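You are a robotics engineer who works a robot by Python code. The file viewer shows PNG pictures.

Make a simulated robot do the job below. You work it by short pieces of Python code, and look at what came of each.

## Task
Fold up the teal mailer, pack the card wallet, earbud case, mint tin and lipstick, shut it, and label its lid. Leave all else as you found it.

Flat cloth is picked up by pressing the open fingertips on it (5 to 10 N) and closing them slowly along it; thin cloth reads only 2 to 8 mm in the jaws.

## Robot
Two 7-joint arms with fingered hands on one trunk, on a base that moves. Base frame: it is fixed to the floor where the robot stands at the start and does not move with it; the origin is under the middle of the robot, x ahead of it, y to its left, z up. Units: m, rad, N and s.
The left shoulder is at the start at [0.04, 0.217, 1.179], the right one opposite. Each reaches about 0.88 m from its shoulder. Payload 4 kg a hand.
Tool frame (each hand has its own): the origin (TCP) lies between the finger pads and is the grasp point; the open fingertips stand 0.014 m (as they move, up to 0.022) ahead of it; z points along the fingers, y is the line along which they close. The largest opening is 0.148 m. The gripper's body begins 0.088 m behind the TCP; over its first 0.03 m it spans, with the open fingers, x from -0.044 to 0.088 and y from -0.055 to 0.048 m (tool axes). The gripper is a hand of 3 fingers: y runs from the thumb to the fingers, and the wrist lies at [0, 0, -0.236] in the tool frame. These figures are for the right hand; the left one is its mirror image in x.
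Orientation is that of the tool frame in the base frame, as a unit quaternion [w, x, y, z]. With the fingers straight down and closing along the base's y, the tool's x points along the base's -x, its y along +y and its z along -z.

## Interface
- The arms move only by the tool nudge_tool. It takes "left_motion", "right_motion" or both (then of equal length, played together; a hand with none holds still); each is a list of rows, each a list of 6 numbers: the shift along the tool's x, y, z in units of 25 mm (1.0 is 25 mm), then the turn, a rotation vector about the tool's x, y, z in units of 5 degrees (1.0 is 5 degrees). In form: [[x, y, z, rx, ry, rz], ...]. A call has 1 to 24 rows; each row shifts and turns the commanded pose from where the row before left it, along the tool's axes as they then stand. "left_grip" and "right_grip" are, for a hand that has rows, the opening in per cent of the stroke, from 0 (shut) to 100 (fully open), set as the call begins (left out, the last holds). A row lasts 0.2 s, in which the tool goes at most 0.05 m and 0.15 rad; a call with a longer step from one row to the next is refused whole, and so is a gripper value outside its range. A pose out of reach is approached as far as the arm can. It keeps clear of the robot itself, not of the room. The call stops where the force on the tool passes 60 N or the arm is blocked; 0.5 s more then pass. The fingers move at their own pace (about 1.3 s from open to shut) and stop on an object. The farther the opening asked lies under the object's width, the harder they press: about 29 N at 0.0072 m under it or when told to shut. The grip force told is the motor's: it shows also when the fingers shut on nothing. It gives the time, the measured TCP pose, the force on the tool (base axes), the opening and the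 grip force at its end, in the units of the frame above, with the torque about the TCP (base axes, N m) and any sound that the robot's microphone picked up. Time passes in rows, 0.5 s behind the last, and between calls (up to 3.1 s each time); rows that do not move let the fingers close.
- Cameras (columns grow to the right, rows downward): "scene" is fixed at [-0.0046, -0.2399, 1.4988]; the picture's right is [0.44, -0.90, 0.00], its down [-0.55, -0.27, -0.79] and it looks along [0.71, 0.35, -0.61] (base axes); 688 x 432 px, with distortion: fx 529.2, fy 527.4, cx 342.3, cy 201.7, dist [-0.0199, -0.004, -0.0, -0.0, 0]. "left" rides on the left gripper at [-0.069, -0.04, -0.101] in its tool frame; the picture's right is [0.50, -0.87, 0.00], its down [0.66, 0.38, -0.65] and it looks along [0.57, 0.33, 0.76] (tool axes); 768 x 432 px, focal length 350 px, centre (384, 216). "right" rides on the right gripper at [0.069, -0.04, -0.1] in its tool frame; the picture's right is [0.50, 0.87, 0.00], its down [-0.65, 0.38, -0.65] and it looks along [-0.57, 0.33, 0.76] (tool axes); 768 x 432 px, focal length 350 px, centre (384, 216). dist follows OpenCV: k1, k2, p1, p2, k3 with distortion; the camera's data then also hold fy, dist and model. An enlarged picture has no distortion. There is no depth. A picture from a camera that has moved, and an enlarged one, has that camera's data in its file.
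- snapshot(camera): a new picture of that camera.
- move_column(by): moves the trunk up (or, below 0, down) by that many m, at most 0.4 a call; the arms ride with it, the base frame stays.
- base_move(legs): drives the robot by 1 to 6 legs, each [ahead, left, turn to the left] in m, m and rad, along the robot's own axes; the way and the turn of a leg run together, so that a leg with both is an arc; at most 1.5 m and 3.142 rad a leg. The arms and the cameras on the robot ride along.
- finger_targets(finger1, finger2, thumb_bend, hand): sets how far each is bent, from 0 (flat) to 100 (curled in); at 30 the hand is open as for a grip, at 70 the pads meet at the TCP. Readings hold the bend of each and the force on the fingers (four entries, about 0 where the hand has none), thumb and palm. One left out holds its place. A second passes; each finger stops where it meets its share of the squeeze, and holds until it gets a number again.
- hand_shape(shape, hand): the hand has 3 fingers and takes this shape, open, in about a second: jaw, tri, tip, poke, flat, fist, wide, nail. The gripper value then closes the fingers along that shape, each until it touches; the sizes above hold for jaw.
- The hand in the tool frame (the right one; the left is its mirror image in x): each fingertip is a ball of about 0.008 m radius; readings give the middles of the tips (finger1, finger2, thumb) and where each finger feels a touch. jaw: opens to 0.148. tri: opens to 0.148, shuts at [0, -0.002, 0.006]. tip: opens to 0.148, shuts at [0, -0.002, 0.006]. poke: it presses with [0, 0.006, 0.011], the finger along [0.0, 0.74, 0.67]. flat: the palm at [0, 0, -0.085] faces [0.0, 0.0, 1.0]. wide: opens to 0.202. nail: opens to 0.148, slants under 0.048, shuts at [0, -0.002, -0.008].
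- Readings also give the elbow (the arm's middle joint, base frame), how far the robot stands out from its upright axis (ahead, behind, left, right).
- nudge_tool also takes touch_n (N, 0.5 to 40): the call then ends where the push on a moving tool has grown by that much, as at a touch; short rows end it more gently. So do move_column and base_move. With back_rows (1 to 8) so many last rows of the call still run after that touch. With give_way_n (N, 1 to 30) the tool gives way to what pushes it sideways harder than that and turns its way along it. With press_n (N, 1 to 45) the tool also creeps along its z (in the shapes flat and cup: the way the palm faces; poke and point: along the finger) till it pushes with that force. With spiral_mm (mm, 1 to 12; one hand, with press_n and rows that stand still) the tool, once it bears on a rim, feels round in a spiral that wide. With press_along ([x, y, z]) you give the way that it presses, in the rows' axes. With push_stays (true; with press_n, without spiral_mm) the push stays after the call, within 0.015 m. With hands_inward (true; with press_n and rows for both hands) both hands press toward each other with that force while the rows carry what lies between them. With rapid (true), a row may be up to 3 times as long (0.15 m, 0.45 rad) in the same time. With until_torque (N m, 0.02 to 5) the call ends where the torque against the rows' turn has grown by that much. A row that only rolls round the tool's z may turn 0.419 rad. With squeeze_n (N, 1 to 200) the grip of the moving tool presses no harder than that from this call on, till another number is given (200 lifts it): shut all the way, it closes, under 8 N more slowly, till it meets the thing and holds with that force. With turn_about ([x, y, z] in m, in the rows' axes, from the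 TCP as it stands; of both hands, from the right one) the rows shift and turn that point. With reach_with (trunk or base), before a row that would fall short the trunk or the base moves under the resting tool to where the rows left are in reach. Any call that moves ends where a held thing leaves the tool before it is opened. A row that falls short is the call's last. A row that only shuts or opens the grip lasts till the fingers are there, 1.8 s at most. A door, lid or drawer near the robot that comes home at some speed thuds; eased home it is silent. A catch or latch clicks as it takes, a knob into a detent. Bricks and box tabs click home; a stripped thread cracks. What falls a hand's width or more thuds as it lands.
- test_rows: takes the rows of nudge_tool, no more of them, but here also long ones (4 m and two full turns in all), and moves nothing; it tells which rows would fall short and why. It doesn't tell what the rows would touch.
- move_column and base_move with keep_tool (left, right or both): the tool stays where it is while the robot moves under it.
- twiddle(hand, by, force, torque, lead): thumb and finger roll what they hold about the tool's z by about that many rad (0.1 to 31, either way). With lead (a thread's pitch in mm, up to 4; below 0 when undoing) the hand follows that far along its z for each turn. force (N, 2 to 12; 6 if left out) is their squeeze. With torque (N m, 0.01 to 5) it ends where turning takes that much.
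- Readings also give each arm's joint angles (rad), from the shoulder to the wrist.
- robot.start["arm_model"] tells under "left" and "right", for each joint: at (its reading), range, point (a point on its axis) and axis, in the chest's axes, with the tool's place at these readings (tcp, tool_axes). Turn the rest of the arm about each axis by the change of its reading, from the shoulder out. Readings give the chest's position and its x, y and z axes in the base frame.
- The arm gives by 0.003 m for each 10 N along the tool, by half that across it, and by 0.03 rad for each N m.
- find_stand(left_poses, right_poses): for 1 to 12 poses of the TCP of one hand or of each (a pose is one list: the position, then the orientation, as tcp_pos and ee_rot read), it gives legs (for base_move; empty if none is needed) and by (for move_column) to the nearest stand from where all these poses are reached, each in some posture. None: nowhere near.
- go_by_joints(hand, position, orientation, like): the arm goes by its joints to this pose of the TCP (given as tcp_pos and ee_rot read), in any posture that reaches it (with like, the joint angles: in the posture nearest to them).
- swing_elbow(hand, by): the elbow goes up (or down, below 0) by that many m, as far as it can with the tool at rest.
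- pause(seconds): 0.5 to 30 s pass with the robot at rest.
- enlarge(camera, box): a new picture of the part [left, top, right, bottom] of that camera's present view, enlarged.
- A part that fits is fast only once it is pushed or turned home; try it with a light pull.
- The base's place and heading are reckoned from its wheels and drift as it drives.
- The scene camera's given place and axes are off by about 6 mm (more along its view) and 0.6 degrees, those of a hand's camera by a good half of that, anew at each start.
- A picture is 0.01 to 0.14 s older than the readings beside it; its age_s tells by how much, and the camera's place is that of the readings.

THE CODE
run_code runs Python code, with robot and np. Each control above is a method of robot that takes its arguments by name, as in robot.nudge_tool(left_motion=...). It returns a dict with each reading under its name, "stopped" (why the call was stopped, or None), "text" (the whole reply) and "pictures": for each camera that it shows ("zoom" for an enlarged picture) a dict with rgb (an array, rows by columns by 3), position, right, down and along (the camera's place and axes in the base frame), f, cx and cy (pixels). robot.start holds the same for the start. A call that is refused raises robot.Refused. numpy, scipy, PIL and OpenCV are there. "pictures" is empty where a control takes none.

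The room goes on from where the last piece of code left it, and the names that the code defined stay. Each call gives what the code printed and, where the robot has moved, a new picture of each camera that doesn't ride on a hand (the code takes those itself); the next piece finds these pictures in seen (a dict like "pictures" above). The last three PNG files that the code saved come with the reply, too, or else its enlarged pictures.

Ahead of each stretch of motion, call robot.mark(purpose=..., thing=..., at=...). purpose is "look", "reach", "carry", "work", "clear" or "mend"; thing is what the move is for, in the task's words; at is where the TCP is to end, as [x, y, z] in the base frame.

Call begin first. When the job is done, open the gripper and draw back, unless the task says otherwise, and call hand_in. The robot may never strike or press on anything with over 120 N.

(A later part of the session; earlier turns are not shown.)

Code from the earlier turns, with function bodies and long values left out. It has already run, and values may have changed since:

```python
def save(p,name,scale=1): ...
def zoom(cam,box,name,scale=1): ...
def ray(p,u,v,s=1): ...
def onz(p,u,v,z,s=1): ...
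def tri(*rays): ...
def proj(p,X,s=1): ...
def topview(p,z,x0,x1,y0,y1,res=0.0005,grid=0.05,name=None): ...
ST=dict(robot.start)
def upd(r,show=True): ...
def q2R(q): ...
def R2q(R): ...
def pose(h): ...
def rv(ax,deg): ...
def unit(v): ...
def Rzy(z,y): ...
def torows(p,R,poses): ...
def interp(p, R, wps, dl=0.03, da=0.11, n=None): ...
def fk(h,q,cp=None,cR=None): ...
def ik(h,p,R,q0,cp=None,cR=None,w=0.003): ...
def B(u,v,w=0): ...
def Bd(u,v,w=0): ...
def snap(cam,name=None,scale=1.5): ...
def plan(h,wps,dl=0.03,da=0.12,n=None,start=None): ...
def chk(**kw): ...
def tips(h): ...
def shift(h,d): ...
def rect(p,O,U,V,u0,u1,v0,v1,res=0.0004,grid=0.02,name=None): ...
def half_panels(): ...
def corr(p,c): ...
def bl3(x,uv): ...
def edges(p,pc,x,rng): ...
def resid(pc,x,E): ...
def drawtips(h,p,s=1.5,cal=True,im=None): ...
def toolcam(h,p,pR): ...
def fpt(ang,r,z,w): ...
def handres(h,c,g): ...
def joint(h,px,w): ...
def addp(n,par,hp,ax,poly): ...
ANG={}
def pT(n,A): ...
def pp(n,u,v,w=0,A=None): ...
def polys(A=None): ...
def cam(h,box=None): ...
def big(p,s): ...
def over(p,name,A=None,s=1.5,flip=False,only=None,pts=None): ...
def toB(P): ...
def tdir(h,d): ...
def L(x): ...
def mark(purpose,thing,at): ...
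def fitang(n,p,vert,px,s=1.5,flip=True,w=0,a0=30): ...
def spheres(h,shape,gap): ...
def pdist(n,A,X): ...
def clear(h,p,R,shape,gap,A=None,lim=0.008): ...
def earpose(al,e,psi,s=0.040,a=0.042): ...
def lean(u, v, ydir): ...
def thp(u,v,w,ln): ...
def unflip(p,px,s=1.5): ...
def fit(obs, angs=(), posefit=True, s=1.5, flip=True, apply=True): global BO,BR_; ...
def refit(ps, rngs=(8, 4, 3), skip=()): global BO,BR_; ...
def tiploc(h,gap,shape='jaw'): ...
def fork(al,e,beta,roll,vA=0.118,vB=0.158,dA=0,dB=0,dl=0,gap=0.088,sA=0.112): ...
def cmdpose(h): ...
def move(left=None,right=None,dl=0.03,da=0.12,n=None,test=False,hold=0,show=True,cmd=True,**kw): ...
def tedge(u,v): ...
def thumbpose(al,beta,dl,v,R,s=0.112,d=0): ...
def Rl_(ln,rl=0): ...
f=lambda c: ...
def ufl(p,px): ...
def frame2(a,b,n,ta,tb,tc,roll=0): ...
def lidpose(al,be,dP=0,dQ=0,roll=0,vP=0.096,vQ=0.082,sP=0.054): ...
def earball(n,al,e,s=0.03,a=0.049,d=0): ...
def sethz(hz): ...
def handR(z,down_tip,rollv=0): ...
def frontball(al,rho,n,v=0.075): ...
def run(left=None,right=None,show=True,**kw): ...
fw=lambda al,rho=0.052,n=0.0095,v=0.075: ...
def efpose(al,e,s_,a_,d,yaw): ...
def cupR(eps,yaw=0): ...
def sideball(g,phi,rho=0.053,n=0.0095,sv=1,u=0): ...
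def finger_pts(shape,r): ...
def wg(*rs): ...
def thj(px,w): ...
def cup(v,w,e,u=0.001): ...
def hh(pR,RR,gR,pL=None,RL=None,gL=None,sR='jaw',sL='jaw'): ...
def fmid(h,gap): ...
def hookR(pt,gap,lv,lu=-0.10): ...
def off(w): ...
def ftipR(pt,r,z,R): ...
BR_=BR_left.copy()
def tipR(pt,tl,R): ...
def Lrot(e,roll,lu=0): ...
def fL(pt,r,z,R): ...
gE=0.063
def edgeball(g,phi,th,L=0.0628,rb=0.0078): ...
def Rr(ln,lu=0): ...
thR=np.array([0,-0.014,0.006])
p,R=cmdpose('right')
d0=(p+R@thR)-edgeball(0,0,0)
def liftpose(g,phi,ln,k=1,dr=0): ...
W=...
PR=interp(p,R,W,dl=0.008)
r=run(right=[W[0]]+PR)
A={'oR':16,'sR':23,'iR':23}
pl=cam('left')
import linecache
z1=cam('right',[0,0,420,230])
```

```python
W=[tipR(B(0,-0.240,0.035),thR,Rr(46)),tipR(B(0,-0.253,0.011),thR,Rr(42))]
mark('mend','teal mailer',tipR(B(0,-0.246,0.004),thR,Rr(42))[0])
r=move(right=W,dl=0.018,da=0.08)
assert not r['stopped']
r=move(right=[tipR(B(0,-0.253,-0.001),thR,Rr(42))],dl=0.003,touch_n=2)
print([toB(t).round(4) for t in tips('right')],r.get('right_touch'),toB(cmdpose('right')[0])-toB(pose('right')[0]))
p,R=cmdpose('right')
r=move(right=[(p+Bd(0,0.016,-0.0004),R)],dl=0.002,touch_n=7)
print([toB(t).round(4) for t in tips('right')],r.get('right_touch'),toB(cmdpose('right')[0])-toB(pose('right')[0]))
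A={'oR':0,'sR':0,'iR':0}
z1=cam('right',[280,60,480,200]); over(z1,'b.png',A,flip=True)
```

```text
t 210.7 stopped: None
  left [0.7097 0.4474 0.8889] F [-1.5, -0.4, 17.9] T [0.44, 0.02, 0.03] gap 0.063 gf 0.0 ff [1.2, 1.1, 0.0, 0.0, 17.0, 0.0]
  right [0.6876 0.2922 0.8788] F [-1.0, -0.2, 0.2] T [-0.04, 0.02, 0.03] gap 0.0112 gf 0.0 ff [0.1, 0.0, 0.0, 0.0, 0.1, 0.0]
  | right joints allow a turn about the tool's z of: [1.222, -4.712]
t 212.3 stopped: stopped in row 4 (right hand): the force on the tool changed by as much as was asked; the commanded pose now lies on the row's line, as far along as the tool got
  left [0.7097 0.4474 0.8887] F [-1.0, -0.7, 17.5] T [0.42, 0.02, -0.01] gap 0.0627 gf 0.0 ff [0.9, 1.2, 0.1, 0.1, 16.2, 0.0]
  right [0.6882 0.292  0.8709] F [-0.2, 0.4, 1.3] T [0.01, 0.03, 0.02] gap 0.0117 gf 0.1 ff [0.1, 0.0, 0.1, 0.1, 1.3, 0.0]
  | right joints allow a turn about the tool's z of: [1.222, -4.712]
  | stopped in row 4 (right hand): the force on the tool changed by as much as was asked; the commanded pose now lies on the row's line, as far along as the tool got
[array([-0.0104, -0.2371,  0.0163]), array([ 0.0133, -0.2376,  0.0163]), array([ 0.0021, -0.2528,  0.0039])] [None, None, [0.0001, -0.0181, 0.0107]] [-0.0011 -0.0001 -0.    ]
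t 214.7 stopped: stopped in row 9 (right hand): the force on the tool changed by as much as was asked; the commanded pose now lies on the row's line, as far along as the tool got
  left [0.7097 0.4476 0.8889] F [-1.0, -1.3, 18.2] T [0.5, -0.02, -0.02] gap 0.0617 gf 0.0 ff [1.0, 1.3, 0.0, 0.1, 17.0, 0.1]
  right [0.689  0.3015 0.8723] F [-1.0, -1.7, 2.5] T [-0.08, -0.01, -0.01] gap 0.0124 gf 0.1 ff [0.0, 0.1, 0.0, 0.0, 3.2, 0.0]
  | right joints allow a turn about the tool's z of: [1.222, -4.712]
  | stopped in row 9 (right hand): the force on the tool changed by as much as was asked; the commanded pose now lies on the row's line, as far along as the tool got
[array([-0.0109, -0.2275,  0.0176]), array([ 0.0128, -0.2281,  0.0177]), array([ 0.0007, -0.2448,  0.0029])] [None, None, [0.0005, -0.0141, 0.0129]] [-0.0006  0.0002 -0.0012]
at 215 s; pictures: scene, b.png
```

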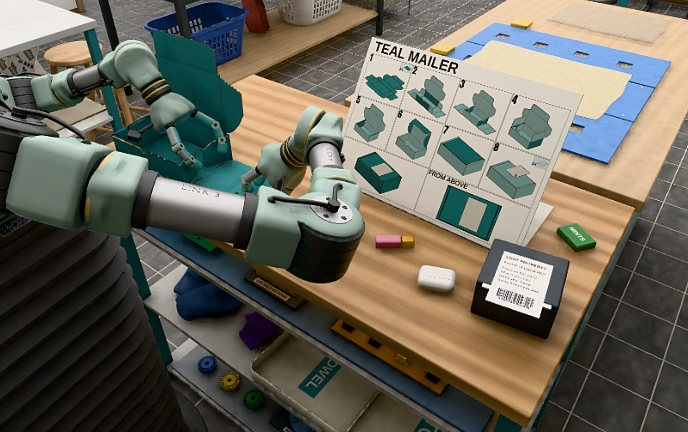

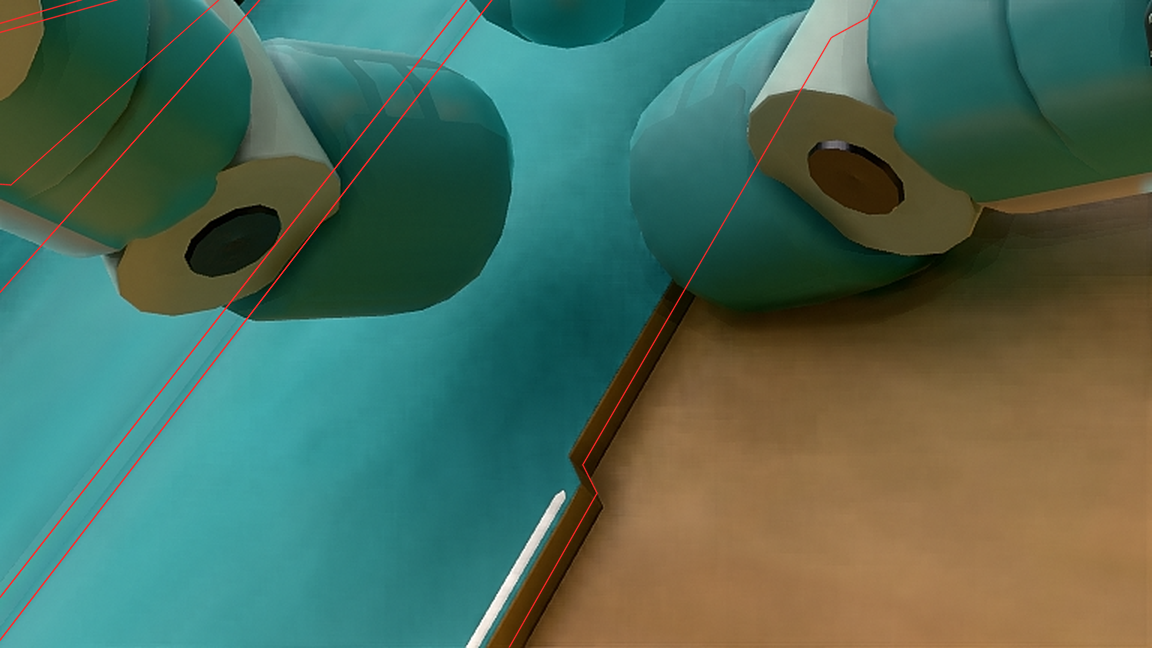

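```python
p,R=cmdpose('right')
hs=[0,0,0,0.001,0.0025,0.005,0.008,0.012,0.016,0.021,0.026,0.031,0.035]
PR=[(p+Bd(0,0.0628-np.sqrt(0.0628**2-h*h),h),R) for h in hs]
mark('work','teal mailer',PR[-1][0])
r=run(right=PR,press_n=6,press_along=tdir('right',Bd(0,1,0)))
print([toB(t).round(4) for t in tips('right')],r.get('right_touch'),toB(cmdpose('right')[0])-toB(pose('right')[0]))
A={'oR':0,'sR':17,'iR':17}
z1=cam('right'); over(z1,'b.png',A,flip=True)
```

```text
t 218.0 stopped: None
  left [0.7097 0.4476 0.8888] F [-0.8, 0.4, 18.0] T [0.47, 0.05, -0.01] gap 0.0623 gf 0.1 ff [1.1, 1.3, 0.1, 0.1, 17.0, 0.0]
  right [0.6895 0.3074 0.9059] F [-0.4, -3.8, 0.8] T [-0.06, 0.05, 0.02] gap 0.012 gf 0.0 ff [0.0, 0.0, 0.1, 0.1, 4.0, 0.0]
  | right joints allow a turn about the tool's z of: [1.222, -4.712]
[array([-0.0111, -0.2216,  0.0512]), array([ 0.0126, -0.2222,  0.0512]), array([-0.0007, -0.2364,  0.04  ])] [None, None, [-0.0013, -0.0129, 0.0144]] [-0.0002  0.0022  0.    ]
at 218 s; pictures: scene, b.png
```

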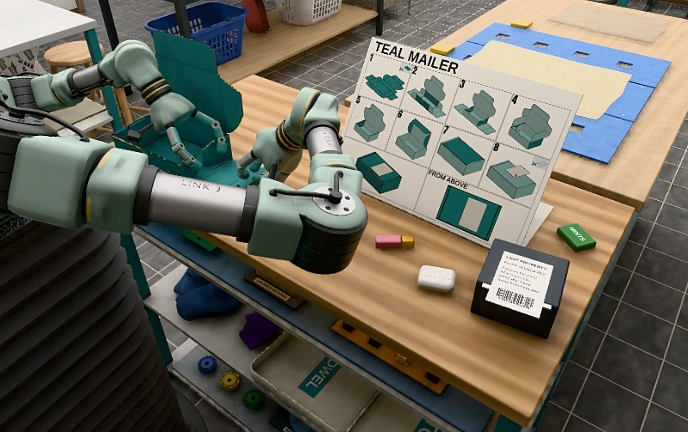

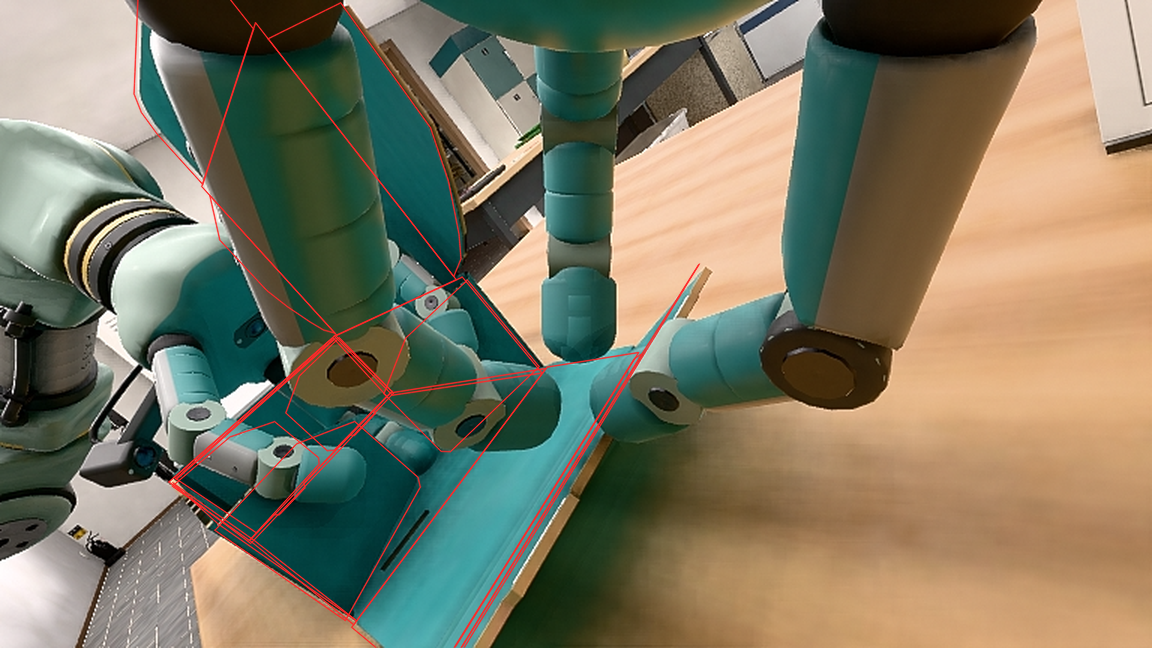

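```python
p,R=cmdpose('right')
pm,Rm=pose('right')
d0=(pm+Rm@thR)-edgeball(0,33,35-9); print(BR_.T@d0,BR_.T@((p+R@thR)-edgeball(0,33,35-9)))
def liftpose(g,phi,ln,k=1):
    return tipR(edgeball(g,phi,g+phi+ln-49)+d0*k,thR,Rr(ln))
W=[liftpose(0.5,42,46,1),liftpose(3,51,51,0.8),liftpose(10,56,56,0.5),liftpose(22,56,58,0.3),liftpose(36,54,58,0)]
for w in W: print(toB(w[0]+w[1]@thR).round(4))
mark('work','teal mailer',W[-1][0])
PR=interp(p,R,W,dl=0.008); print(len(PR))
r=run(right=PR)
print([toB(t).round(4) for t in tips('right')],r.get('right_touch'))
A={'oR':36,'sR':27,'iR':27}
z1=cam('right'); over(z1,'b.png',A,flip=True)
pl=cam('left'); over(pl,'c.png',A,flip=True)
```

```text
[ 0.0001 -0.0017 -0.0037] [-0.0001  0.0005 -0.0037]
[ 0.0001 -0.2313  0.0464]
[ 0.0001 -0.2216  0.0586]
[ 0.     -0.2089  0.075 ]
[ 0.     -0.1917  0.0941]
[ 0.     -0.1692  0.1117]
13
t 221.2 stopped: None
  left [0.7097 0.4475 0.8888] F [-1.0, 0.0, 17.6] T [0.43, -0.01, 0.02] gap 0.0623 gf 0.0 ff [1.0, 1.1, 0.1, 0.0, 16.7, 0.1]
  right [0.6972 0.3723 0.9803] F [-0.1, 0.3, 0.1] T [-0.01, -0.01, 0.0] gap 0.0117 gf 0.1 ff [0.0, 0.1, 0.0, 0.0, 0.1, 0.0]
  | right joints allow a turn about the tool's z of: [1.047, -4.887]
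[array([-0.0123, -0.1566,  0.1283]), array([ 0.0114, -0.1572,  0.1282]), array([-0.0017, -0.1678,  0.1108])] None
at 221 s; pictures: scene, b.png, c.png
```

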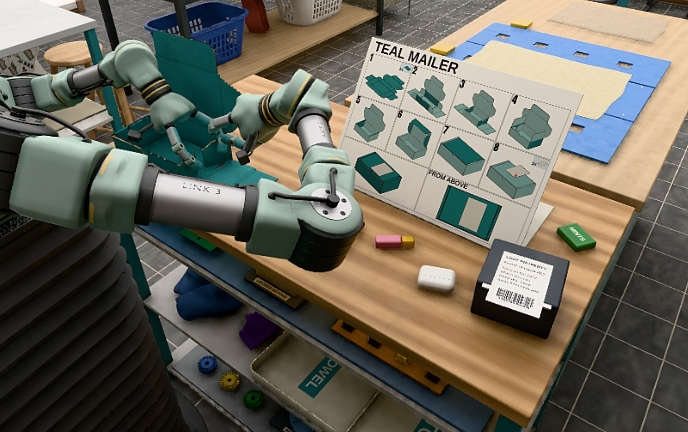

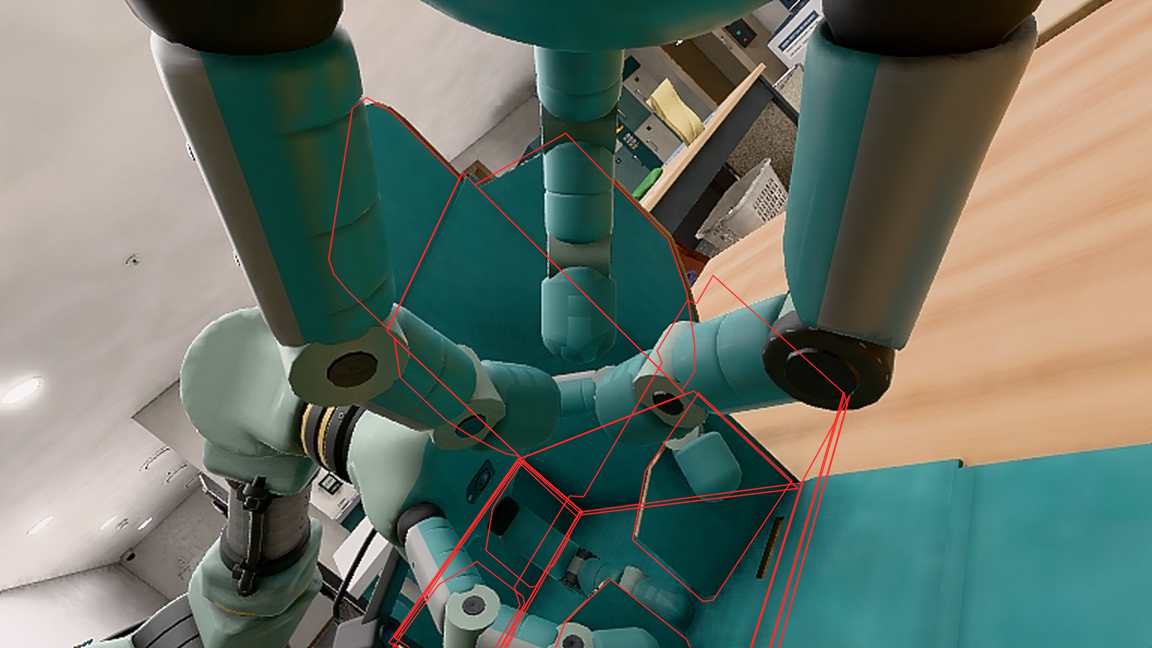

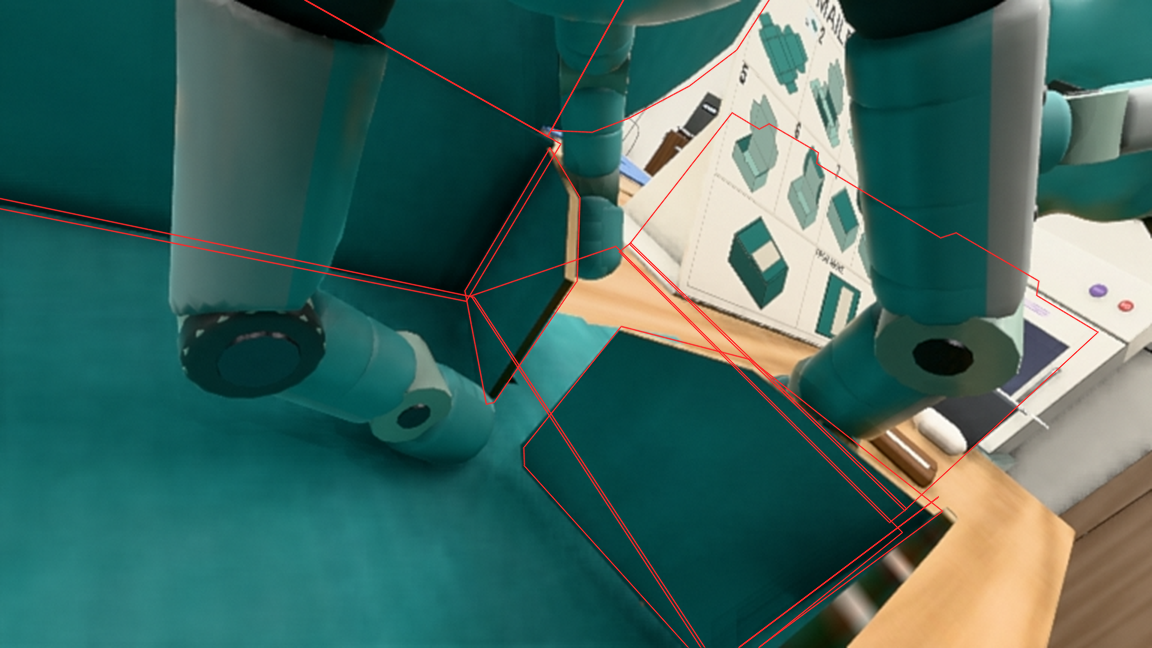

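```python
A={'oR':0,'sR':0,'iR':0}
z3=cam('scene',[190,140,300,225]); over(z3,'a.png',A)
z1=cam('right',[0,0,330,200]); over(z1,'b.png',A,flip=True)
z2=cam('left',[200,130,420,260]); over(z2,'c.png',A,flip=True)
```

```text
at 221 s; pictures: a.png, b.png, c.png
```

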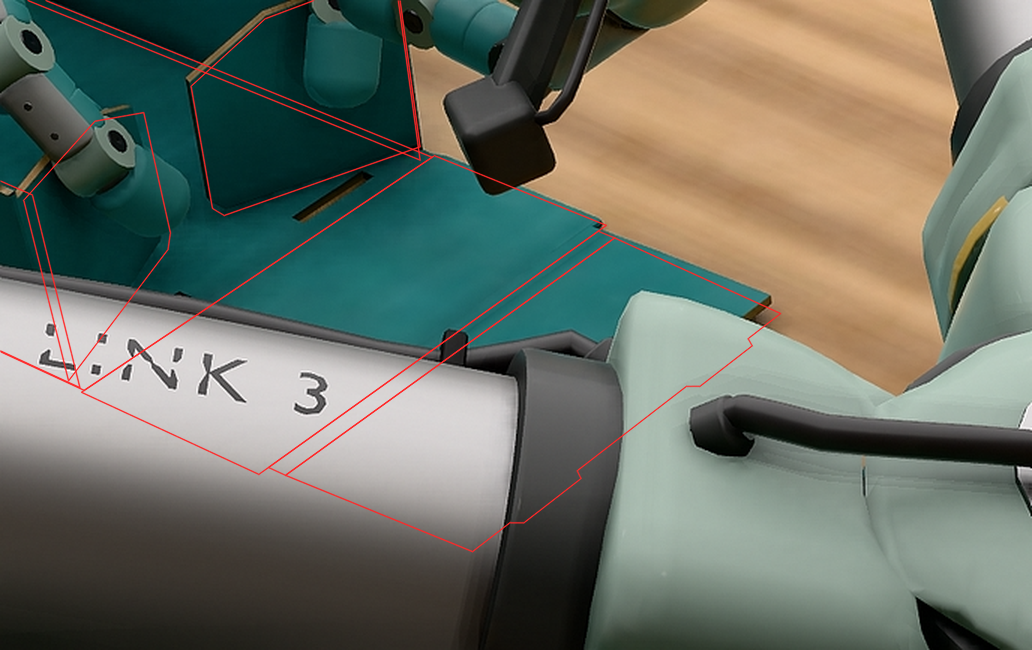

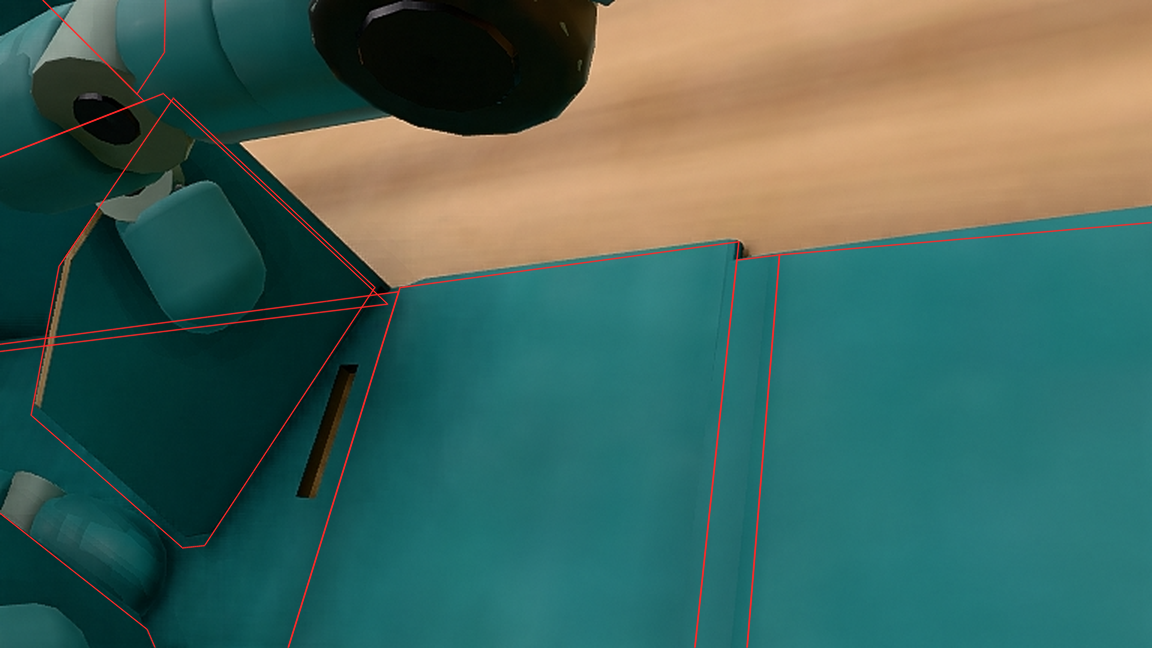

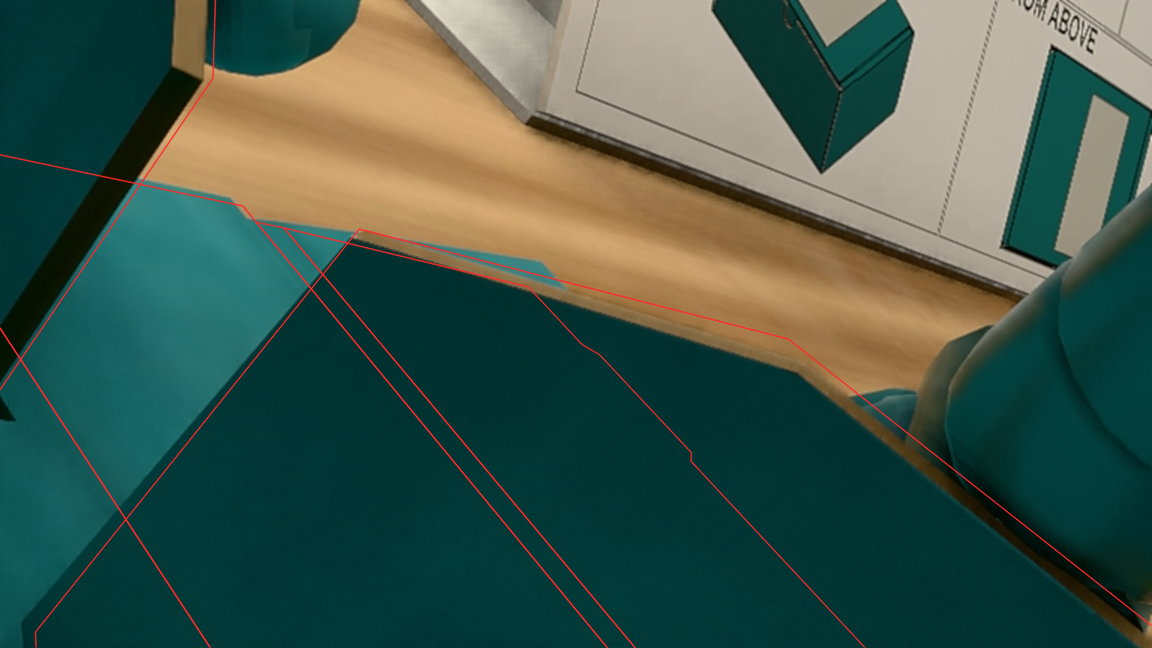

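```python
obs=[(z2,'iR',(62,-236.5,0),(541,262)),(z2,'oR',(68.5,-169,0),(231,198)),(z3,'iR',(62,-236.5,0),ufl(z3,(769,296))),(z3,'oR',(68.5,-169,0),ufl(z3,(600,219))),(z1,'oR',(68.5,-169,0),(736,240))]
ANG.update({'oR':0,'sR':0,'iR':0})
fit(obs,('sR',),apply=False)
```

```text
shift [4.8 2.1] yaw -1.14 {'sR': np.float64(4.4)} res [-2. -1. -1. -2.  4. -0.  4.  3.  6.  3.] BO [0.7253 0.5386 0.8545] hd -8.89
at 221 s; pictures: none, as the robot has not moved
```

```python
W=[tipR(B(0,-0.225,0.06),thR,Rr(49)),tipR(B(0,-0.256,0.022),thR,Rr(43)),tipR(B(0,-0.256,0.009),thR,Rr(42))]
mark('mend','teal mailer',tipR(B(0,-0.247,0.004),thR,Rr(42))[0])
r=move(right=W,dl=0.018,da=0.08)
assert not r['stopped']
r=move(right=[tipR(B(0,-0.256,-0.001),thR,Rr(42))],dl=0.003,touch_n=1.5)
print([toB(t).round(4) for t in tips('right')],r.get('right_touch'),toB(cmdpose('right')[0])-toB(pose('right')[0]))
p,R=cmdpose('right')
r=move(right=[(p+Bd(0,0.014,0.0002),R)],dl=0.002,touch_n=5)
print([toB(t).round(4) for t in tips('right')],r.get('right_touch'),toB(cmdpose('right')[0])-toB(pose('right')[0]))
A={'oR':0,'sR':2,'iR':2}
z1=cam('right',[280,60,480,200]); over(z1,'b.png',A,flip=True)
```

```text
t 223.4 stopped: None
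  left [0.7098 0.4476 0.889 ] F [-1.1, -0.3, 18.5] T [0.47, 0.0, 0.03] gap 0.0623 gf 0.0 ff [0.9, 1.0, 0.1, 0.1, 17.8, 0.0]
  right [0.6881 0.2906 0.8782] F [-0.1, -0.4, 0.5] T [0.01, 0.03, -0.01] gap 0.0117 gf 0.1 ff [0.0, 0.0, 0.2, 0.0, 0.0, 0.0]
  | right joints allow a turn about the tool's z of: [1.222, -4.712]
t 224.9 stopped: stopped in row 4 (right hand): the force on the tool changed by as much as was asked; the commanded pose now lies on the row's line, as far along as the tool got
  left [0.7098 0.4476 0.8888] F [-0.9, -0.8, 18.1] T [0.41, 0.04, 0.01] gap 0.0623 gf 0.1 ff [1.2, 1.1, 0.1, 0.0, 16.9, 0.0]
  right [0.6873 0.2906 0.8702] F [0.1, 0.5, 1.3] T [-0.02, 0.01, -0.03] gap 0.0113 gf 0.1 ff [0.0, 0.1, 0.0, 0.0, 1.3, 0.1]
  | right joints allow a turn about the tool's z of: [1.222, -4.712]
  | stopped in row 4 (right hand): the force on the tool changed by as much as was asked; the commanded pose now lies on the row's line, as far along as the tool got
[array([-0.0111, -0.2386,  0.0156]), array([ 0.0126, -0.2391,  0.0156]), array([ 0.0006, -0.2535,  0.0025])] [None, None, [0.0004, -0.0185, 0.0107]] [-0.0008 -0.0014  0.0006]
t 227.3 stopped: stopped in row 8 (right hand): the force on the tool changed by as much as was asked; the commanded pose now lies on the row's line, as far along as the tool got
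  left [0.7097 0.4474 0.8888] F [-0.1, -0.3, 17.4] T [0.43, 0.0, 0.05] gap 0.0625 gf 0.1 ff [1.1, 1.0, 0.0, 0.0, 16.7, 0.0]
  right [0.6892 0.2999 0.8721] F [-1.5, -1.2, 1.9] T [0.0, 0.01, 0.0] gap 0.0107 gf 0.0 ff [0.1, 0.0, 0.1, 0.0, 4.0, 0.0]
  | right joints allow a turn about the tool's z of: [1.222, -4.712]
  | stopped in row 8 (right hand): the force on the tool changed by as much as was asked; the commanded pose now lies on the row's line, as far along as the tool got
[array([-0.0105, -0.2291,  0.0175]), array([ 0.0132, -0.2296,  0.0175]), array([ 0.0013, -0.2446,  0.0044])] [None, None, [0.0003, -0.0133, 0.0117]] [-0.0009 -0.0001 -0.0016]
at 227 s; pictures: scene, b.png
```

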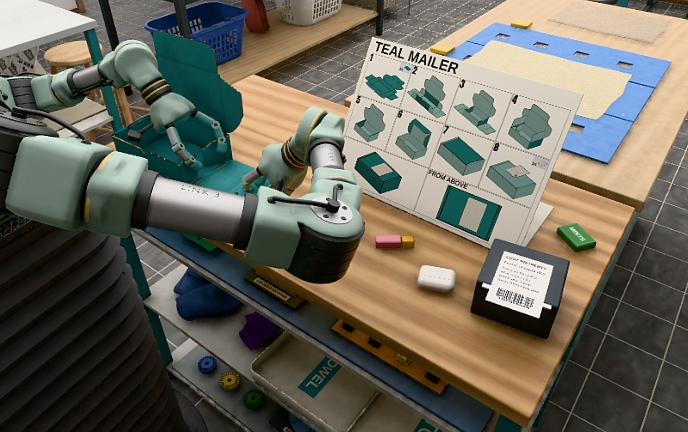

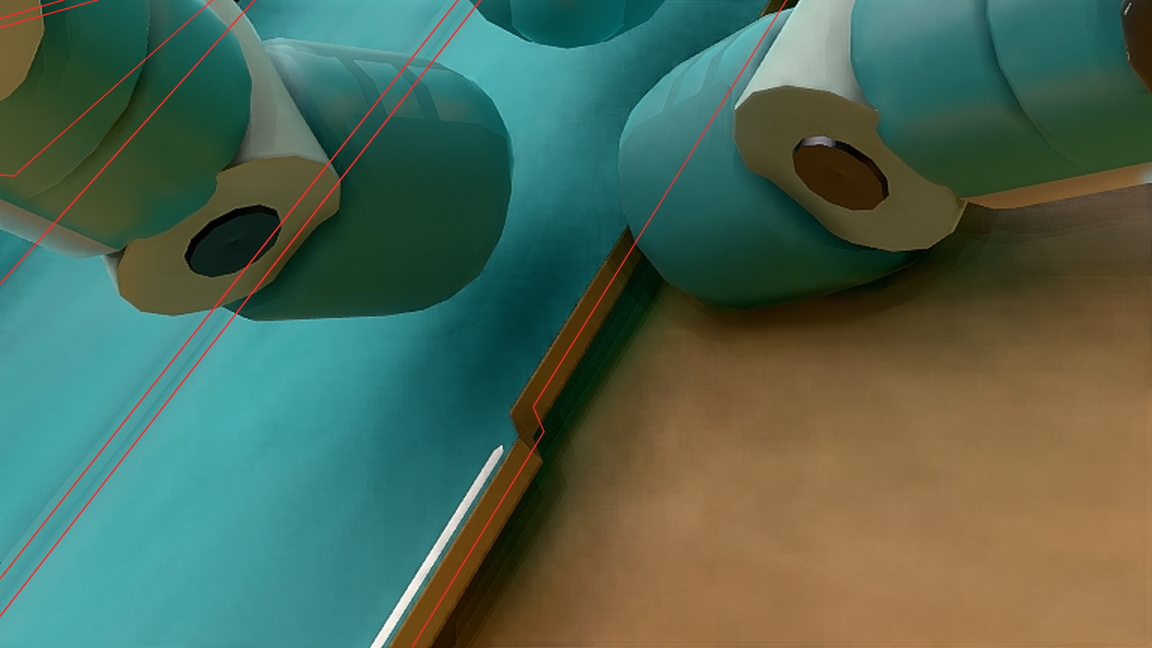

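```python
p,R=cmdpose('right')
h0=0.005
hs=[0,0,0.002,0.005,0.009,0.014,0.019,0.024,0.029,0.034]
dv=lambda h:np.sqrt(0.0628**2-h0*h0)-np.sqrt(0.0628**2-(h+h0)**2)
PR=[(p+Bd(0,dv(h),h),R) for h in hs]
mark('work','teal mailer',PR[-1][0])
r=run(right=PR,press_n=4,press_along=tdir('right',Bd(0,1,0)))
print([toB(t).round(4) for t in tips('right')],r.get('right_touch'),ST['right_fingertips'],toB(cmdpose('right')[0])-toB(pose('right')[0]))
A={'oR':0,'sR':19,'iR':19}
z1=cam('right',[250,40,480,220]); over(z1,'b.png',A,flip=True)
pl=cam('left'); over(pl,'c.png',A,flip=True)
z3=cam('scene',[190,130,300,215]); over(z3,'a.png',A)
```

```text
t 229.9 stopped: None
  left [0.7097 0.4475 0.8891] F [-1.1, 1.2, 18.2] T [0.47, 0.03, -0.02] gap 0.0617 gf 0.1 ff [0.8, 1.1, 0.1, 0.0, 17.6, 0.1]
  right [0.6909 0.3082 0.9057] F [-0.7, -3.9, 0.2] T [-0.08, 0.01, -0.01] gap 0.0107 gf 0.0 ff [0.0, 0.1, 0.1, 0.0, 3.6, 0.1]
  | right joints allow a turn about the tool's z of: [1.222, -4.712]
[array([-0.0099, -0.2207,  0.0511]), array([ 0.0138, -0.2212,  0.0511]), array([ 0.002 , -0.2355,  0.0375])] [None, None, [0.0001, -0.0105, 0.0119]] [[0.0113, 0.007, 0.0065], [-0.0124, 0.0066, 0.0061], [-0.0006, -0.0131, 0.0066]] [-0.0016  0.0013 -0.0007]
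at 230 s; pictures: scene, b.png, c.png, a.png
```

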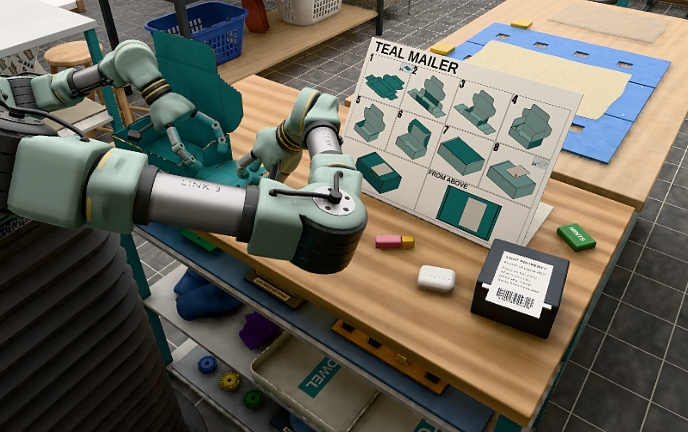

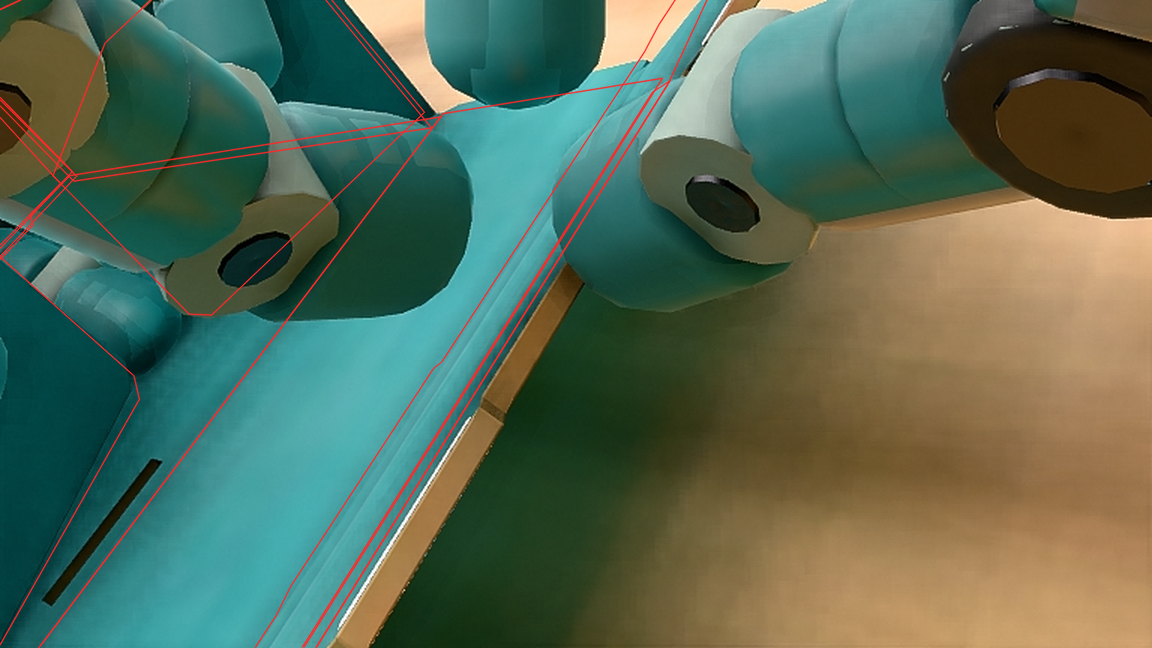

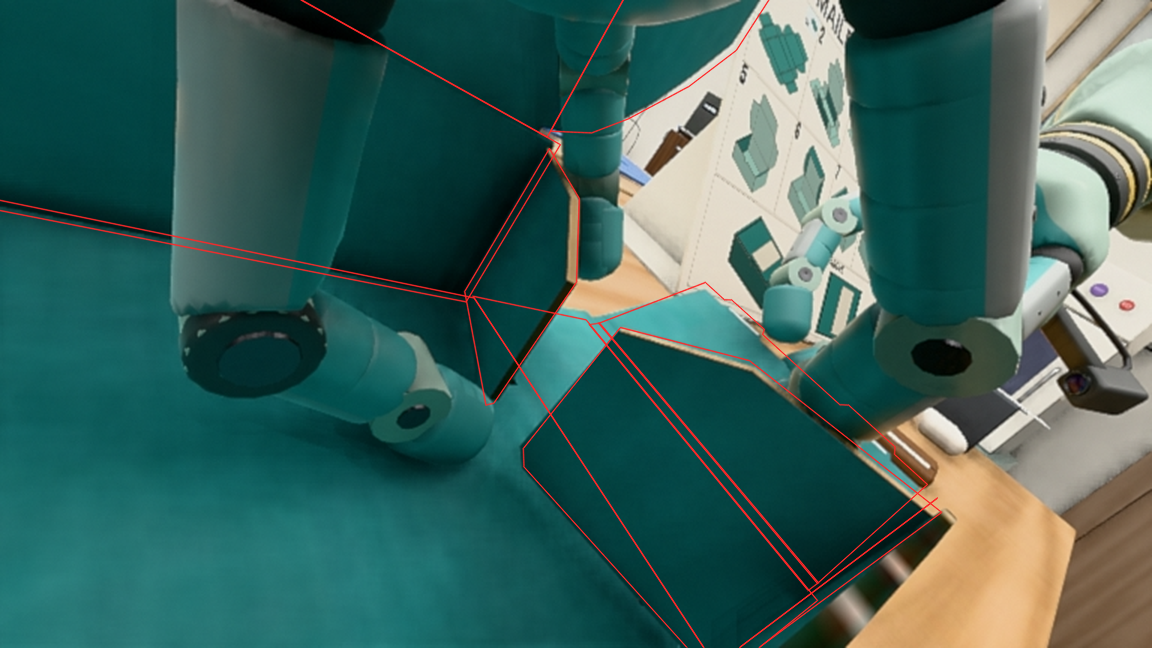

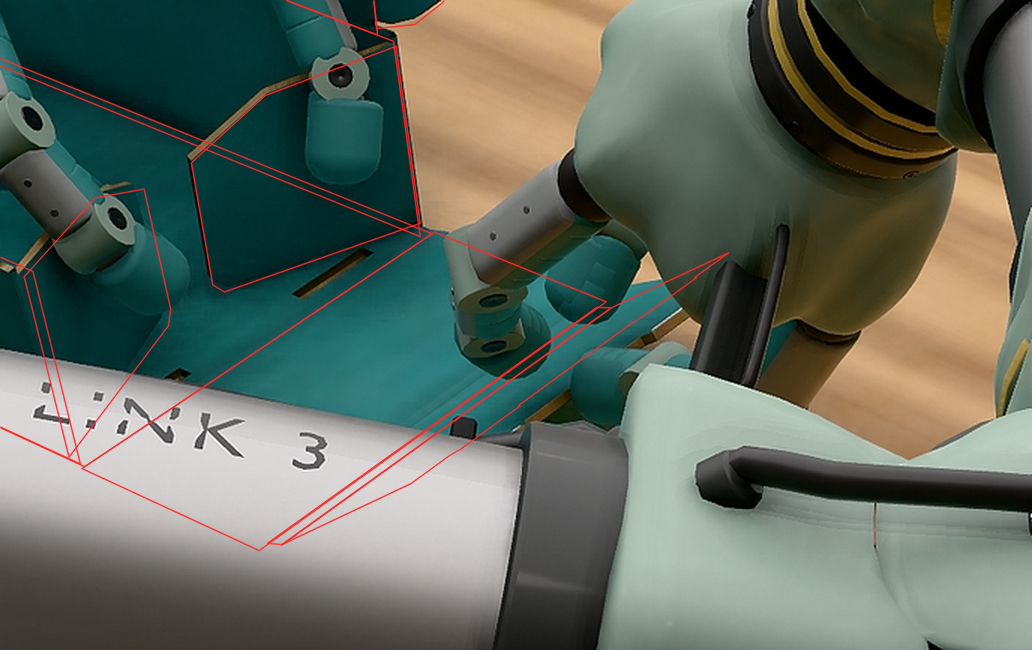

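```python
def cornerC(g,phi): return sideball(g,phi,0.0628,0.0015,-1,0)
def ballC(g,phi,ln,slide=0):
    nu=np.radians(22-(ln-42)); c=sideball(g,phi,0.0628-slide,0.0015,-1,0)
    return c+0.006*Bd(0,-np.cos(nu),np.sin(nu))
p,R=cmdpose('right')
d0=(p+R@thR)-ballC(2.5,32,42); print(BR_.T@d0)
def lp(g,phi,ln,k,slide=0): return tipR(ballC(g,phi,ln,slide)+d0*k,thR,Rr(ln))
W=[lp(3,42,48,1),lp(7,52,55,1),lp(16,57,60,0.7),lp(28,58,63,0.4)]
for w in W: print(toB(w[0]+w[1]@thR).round(4))
mark('work','teal mailer',W[-1][0])
PR=interp(p,R,W,dl=0.008); print(len(PR))
r=run(right=PR)
print([toB(t).round(4) for t in tips('right')],r.get('right_touch'),ST['right_fingertips'])
A={'oR':28,'sR':29,'iR':29}
z1=cam('right'); over(z1,'b.png',A,flip=True)
pl=cam('left'); over(pl,'c.png',A,flip=True)
```

```text
[-0.0001  0.0014 -0.0033]
[-0.0001 -0.2281  0.0462]
[-0.0001 -0.2155  0.0606]
[-0.0001 -0.1994  0.0787]
[-0.0001 -0.1797  0.096 ]
10
t 232.4 stopped: None
  left [0.7098 0.4475 0.8889] F [-0.7, -1.4, 17.6] T [0.44, 0.01, 0.04] gap 0.0623 gf 0.0 ff [1.0, 1.1, 0.1, 0.0, 17.1, 0.0]
  right [0.6983 0.3584 0.9651] F [-1.2, -1.2, -0.8] T [-0.05, 0.01, 0.0] gap 0.011 gf 0.0 ff [0.0, 0.0, 0.0, 0.0, 1.5, 0.1]
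  | right joints allow a turn about the tool's z of: [1.222, -4.712]
[array([-0.0093, -0.1705,  0.1139]), array([ 0.0144, -0.1711,  0.1137]), array([ 0.002 , -0.1805,  0.0951])] [None, None, [-0.0007, -0.0162, 0.0154]] [[0.0113, 0.007, 0.0065], [-0.0124, 0.0066, 0.0061], [0.0, -0.0143, 0.0061]]
at 232 s; pictures: scene, b.png, c.png
```

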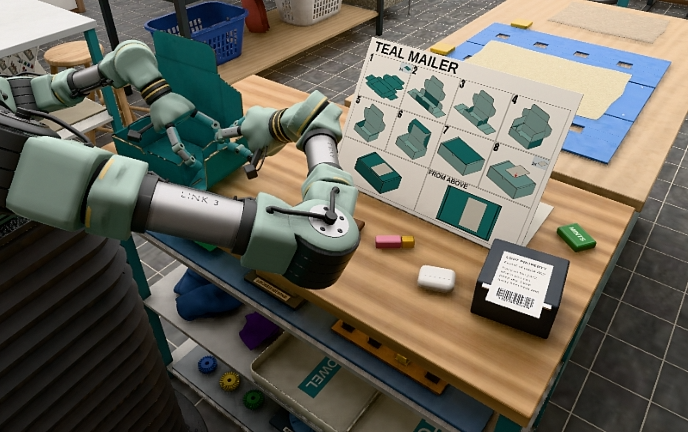

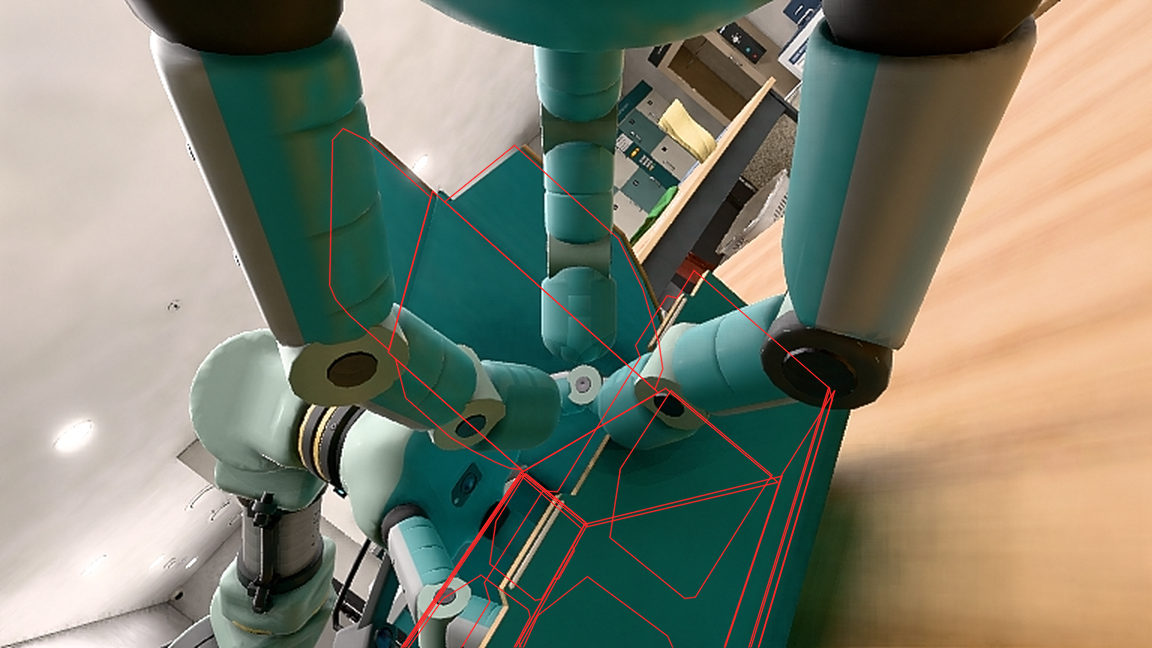

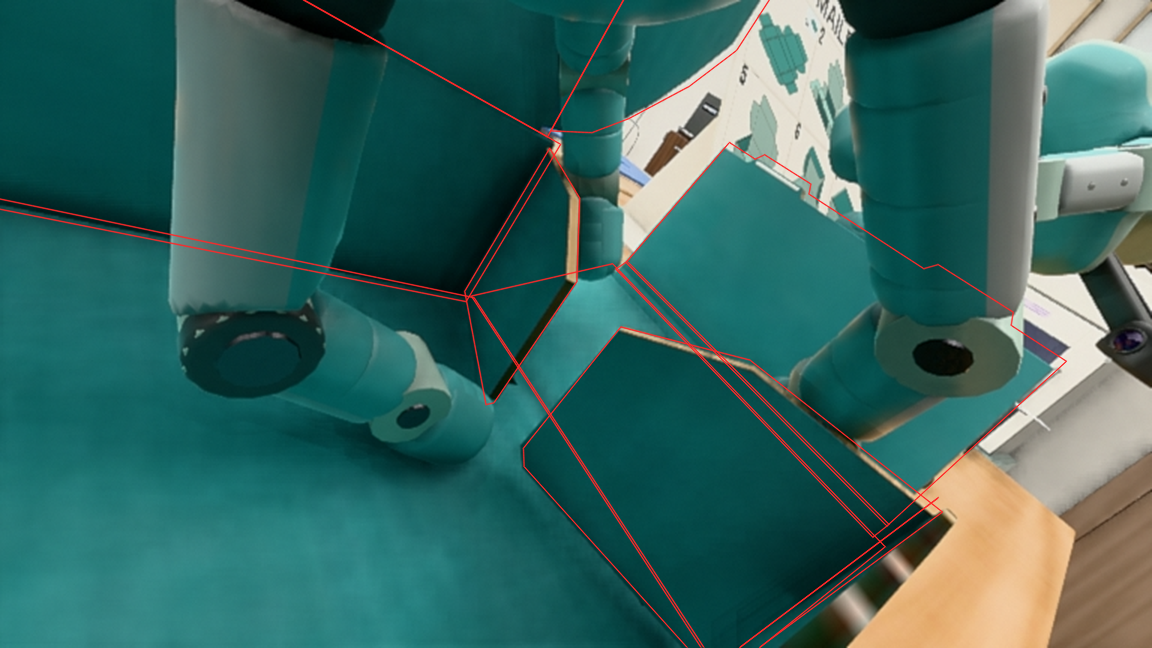

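```python
p,R=cmdpose('right')
d0=(p+R@thR)-cornerC(27,61); print(BR_.T@d0)
def lp2(g,phi,R=R): return tipR(cornerC(g,phi)+d0,thR,R)
PLnow=pose('left')
for g,phi in [(60,56),(66,54),(70,52),(74,50)]:
    q=lp2(g,phi); print(g,phi,toB(cornerC(g,phi)).round(3),hh(*q,0.012,*PLnow,gE),[c for c in clear('left',*PLnow,'jaw',gE,{'oR':g,'sR':phi/2,'iR':phi/2},0.012) if c[1]=='R'],clear('right',*q,'jaw',0.012,{'oR':g,'sR':phi/2,'iR':phi/2},0.01))
W=[lp2(38,60),lp2(50,58),lp2(62,55),lp2(72,51)]
mark('work','teal mailer',W[-1][0])
PR=interp(p,R,W,dl=0.009); print(len(PR))
r=run(right=PR+[PR[-1]]*5)
print([toB(t).round(4) for t in tips('right')],r.get('right_touch'),r.get('left_touch'))
A={'oR':72,'sR':25,'iR':26}
z1=cam('right'); over(z1,'b.png',A,flip=True)
pl=cam('left'); over(pl,'c.png',A,flip=True)
z3=cam('scene',[150,90,300,215]); over(z3,'a.png',A)
```

```text
[ 0.     -0.0066 -0.0004]
60 56 [ 0.    -0.114  0.119] L.body/R.f1.tip0 39 ['dR/f2.prox0 12', 'oR/f1.tip0 11'] ['iR/th.tip0 -2']
66 54 [-0.    -0.103  0.12 ] L.body/R.f1.tip0 29 ['dR/f2.prox0 12', 'oR/f1.tip0 6'] ['iR/th.tip0 -2']
70 52 [ 0.    -0.097  0.121] L.body/R.f1.tip0 23 ['dR/f2.prox0 12', 'oR/f1.tip0 4'] ['iR/th.tip0 -3']
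74 50 [ 0.    -0.09   0.121] L.body/R.f1.tip0 17 ['dR/f2.prox0 12', 'oR/f1.tip0 1', 'iR/f2.prox0 9'] ['iR/th.tip0 -3']
10
t 236.1 stopped: None
  left [0.7098 0.4475 0.8889] F [-1.0, -0.7, 19.4] T [0.41, 0.01, -0.03] gap 0.0618 gf 0.0 ff [1.2, 1.1, 0.0, 0.0, 16.6, 0.0]
  right [0.7084 0.4392 0.9902] F [0.2, -0.7, 0.6] T [0.0, 0.03, 0.01] gap 0.0129 gf 0.1 ff [0.0, 0.1, 0.0, 0.1, 1.1, 0.0]
  | right joints allow a turn about the tool's z of: [0.873, -5.061]
[array([-0.0102, -0.0891,  0.139 ]), array([ 0.0135, -0.0896,  0.1388]), array([ 0.0017, -0.0999,  0.121 ])] [None, None, [-0.0025, -0.0158, 0.0152]] [[-0.0497, 0.0197, -0.0167], [0.0492, 0.0201, -0.0142], [-0.0042, -0.0392, 0.0139]]
at 236 s; pictures: scene, b.png, c.png, a.png
```

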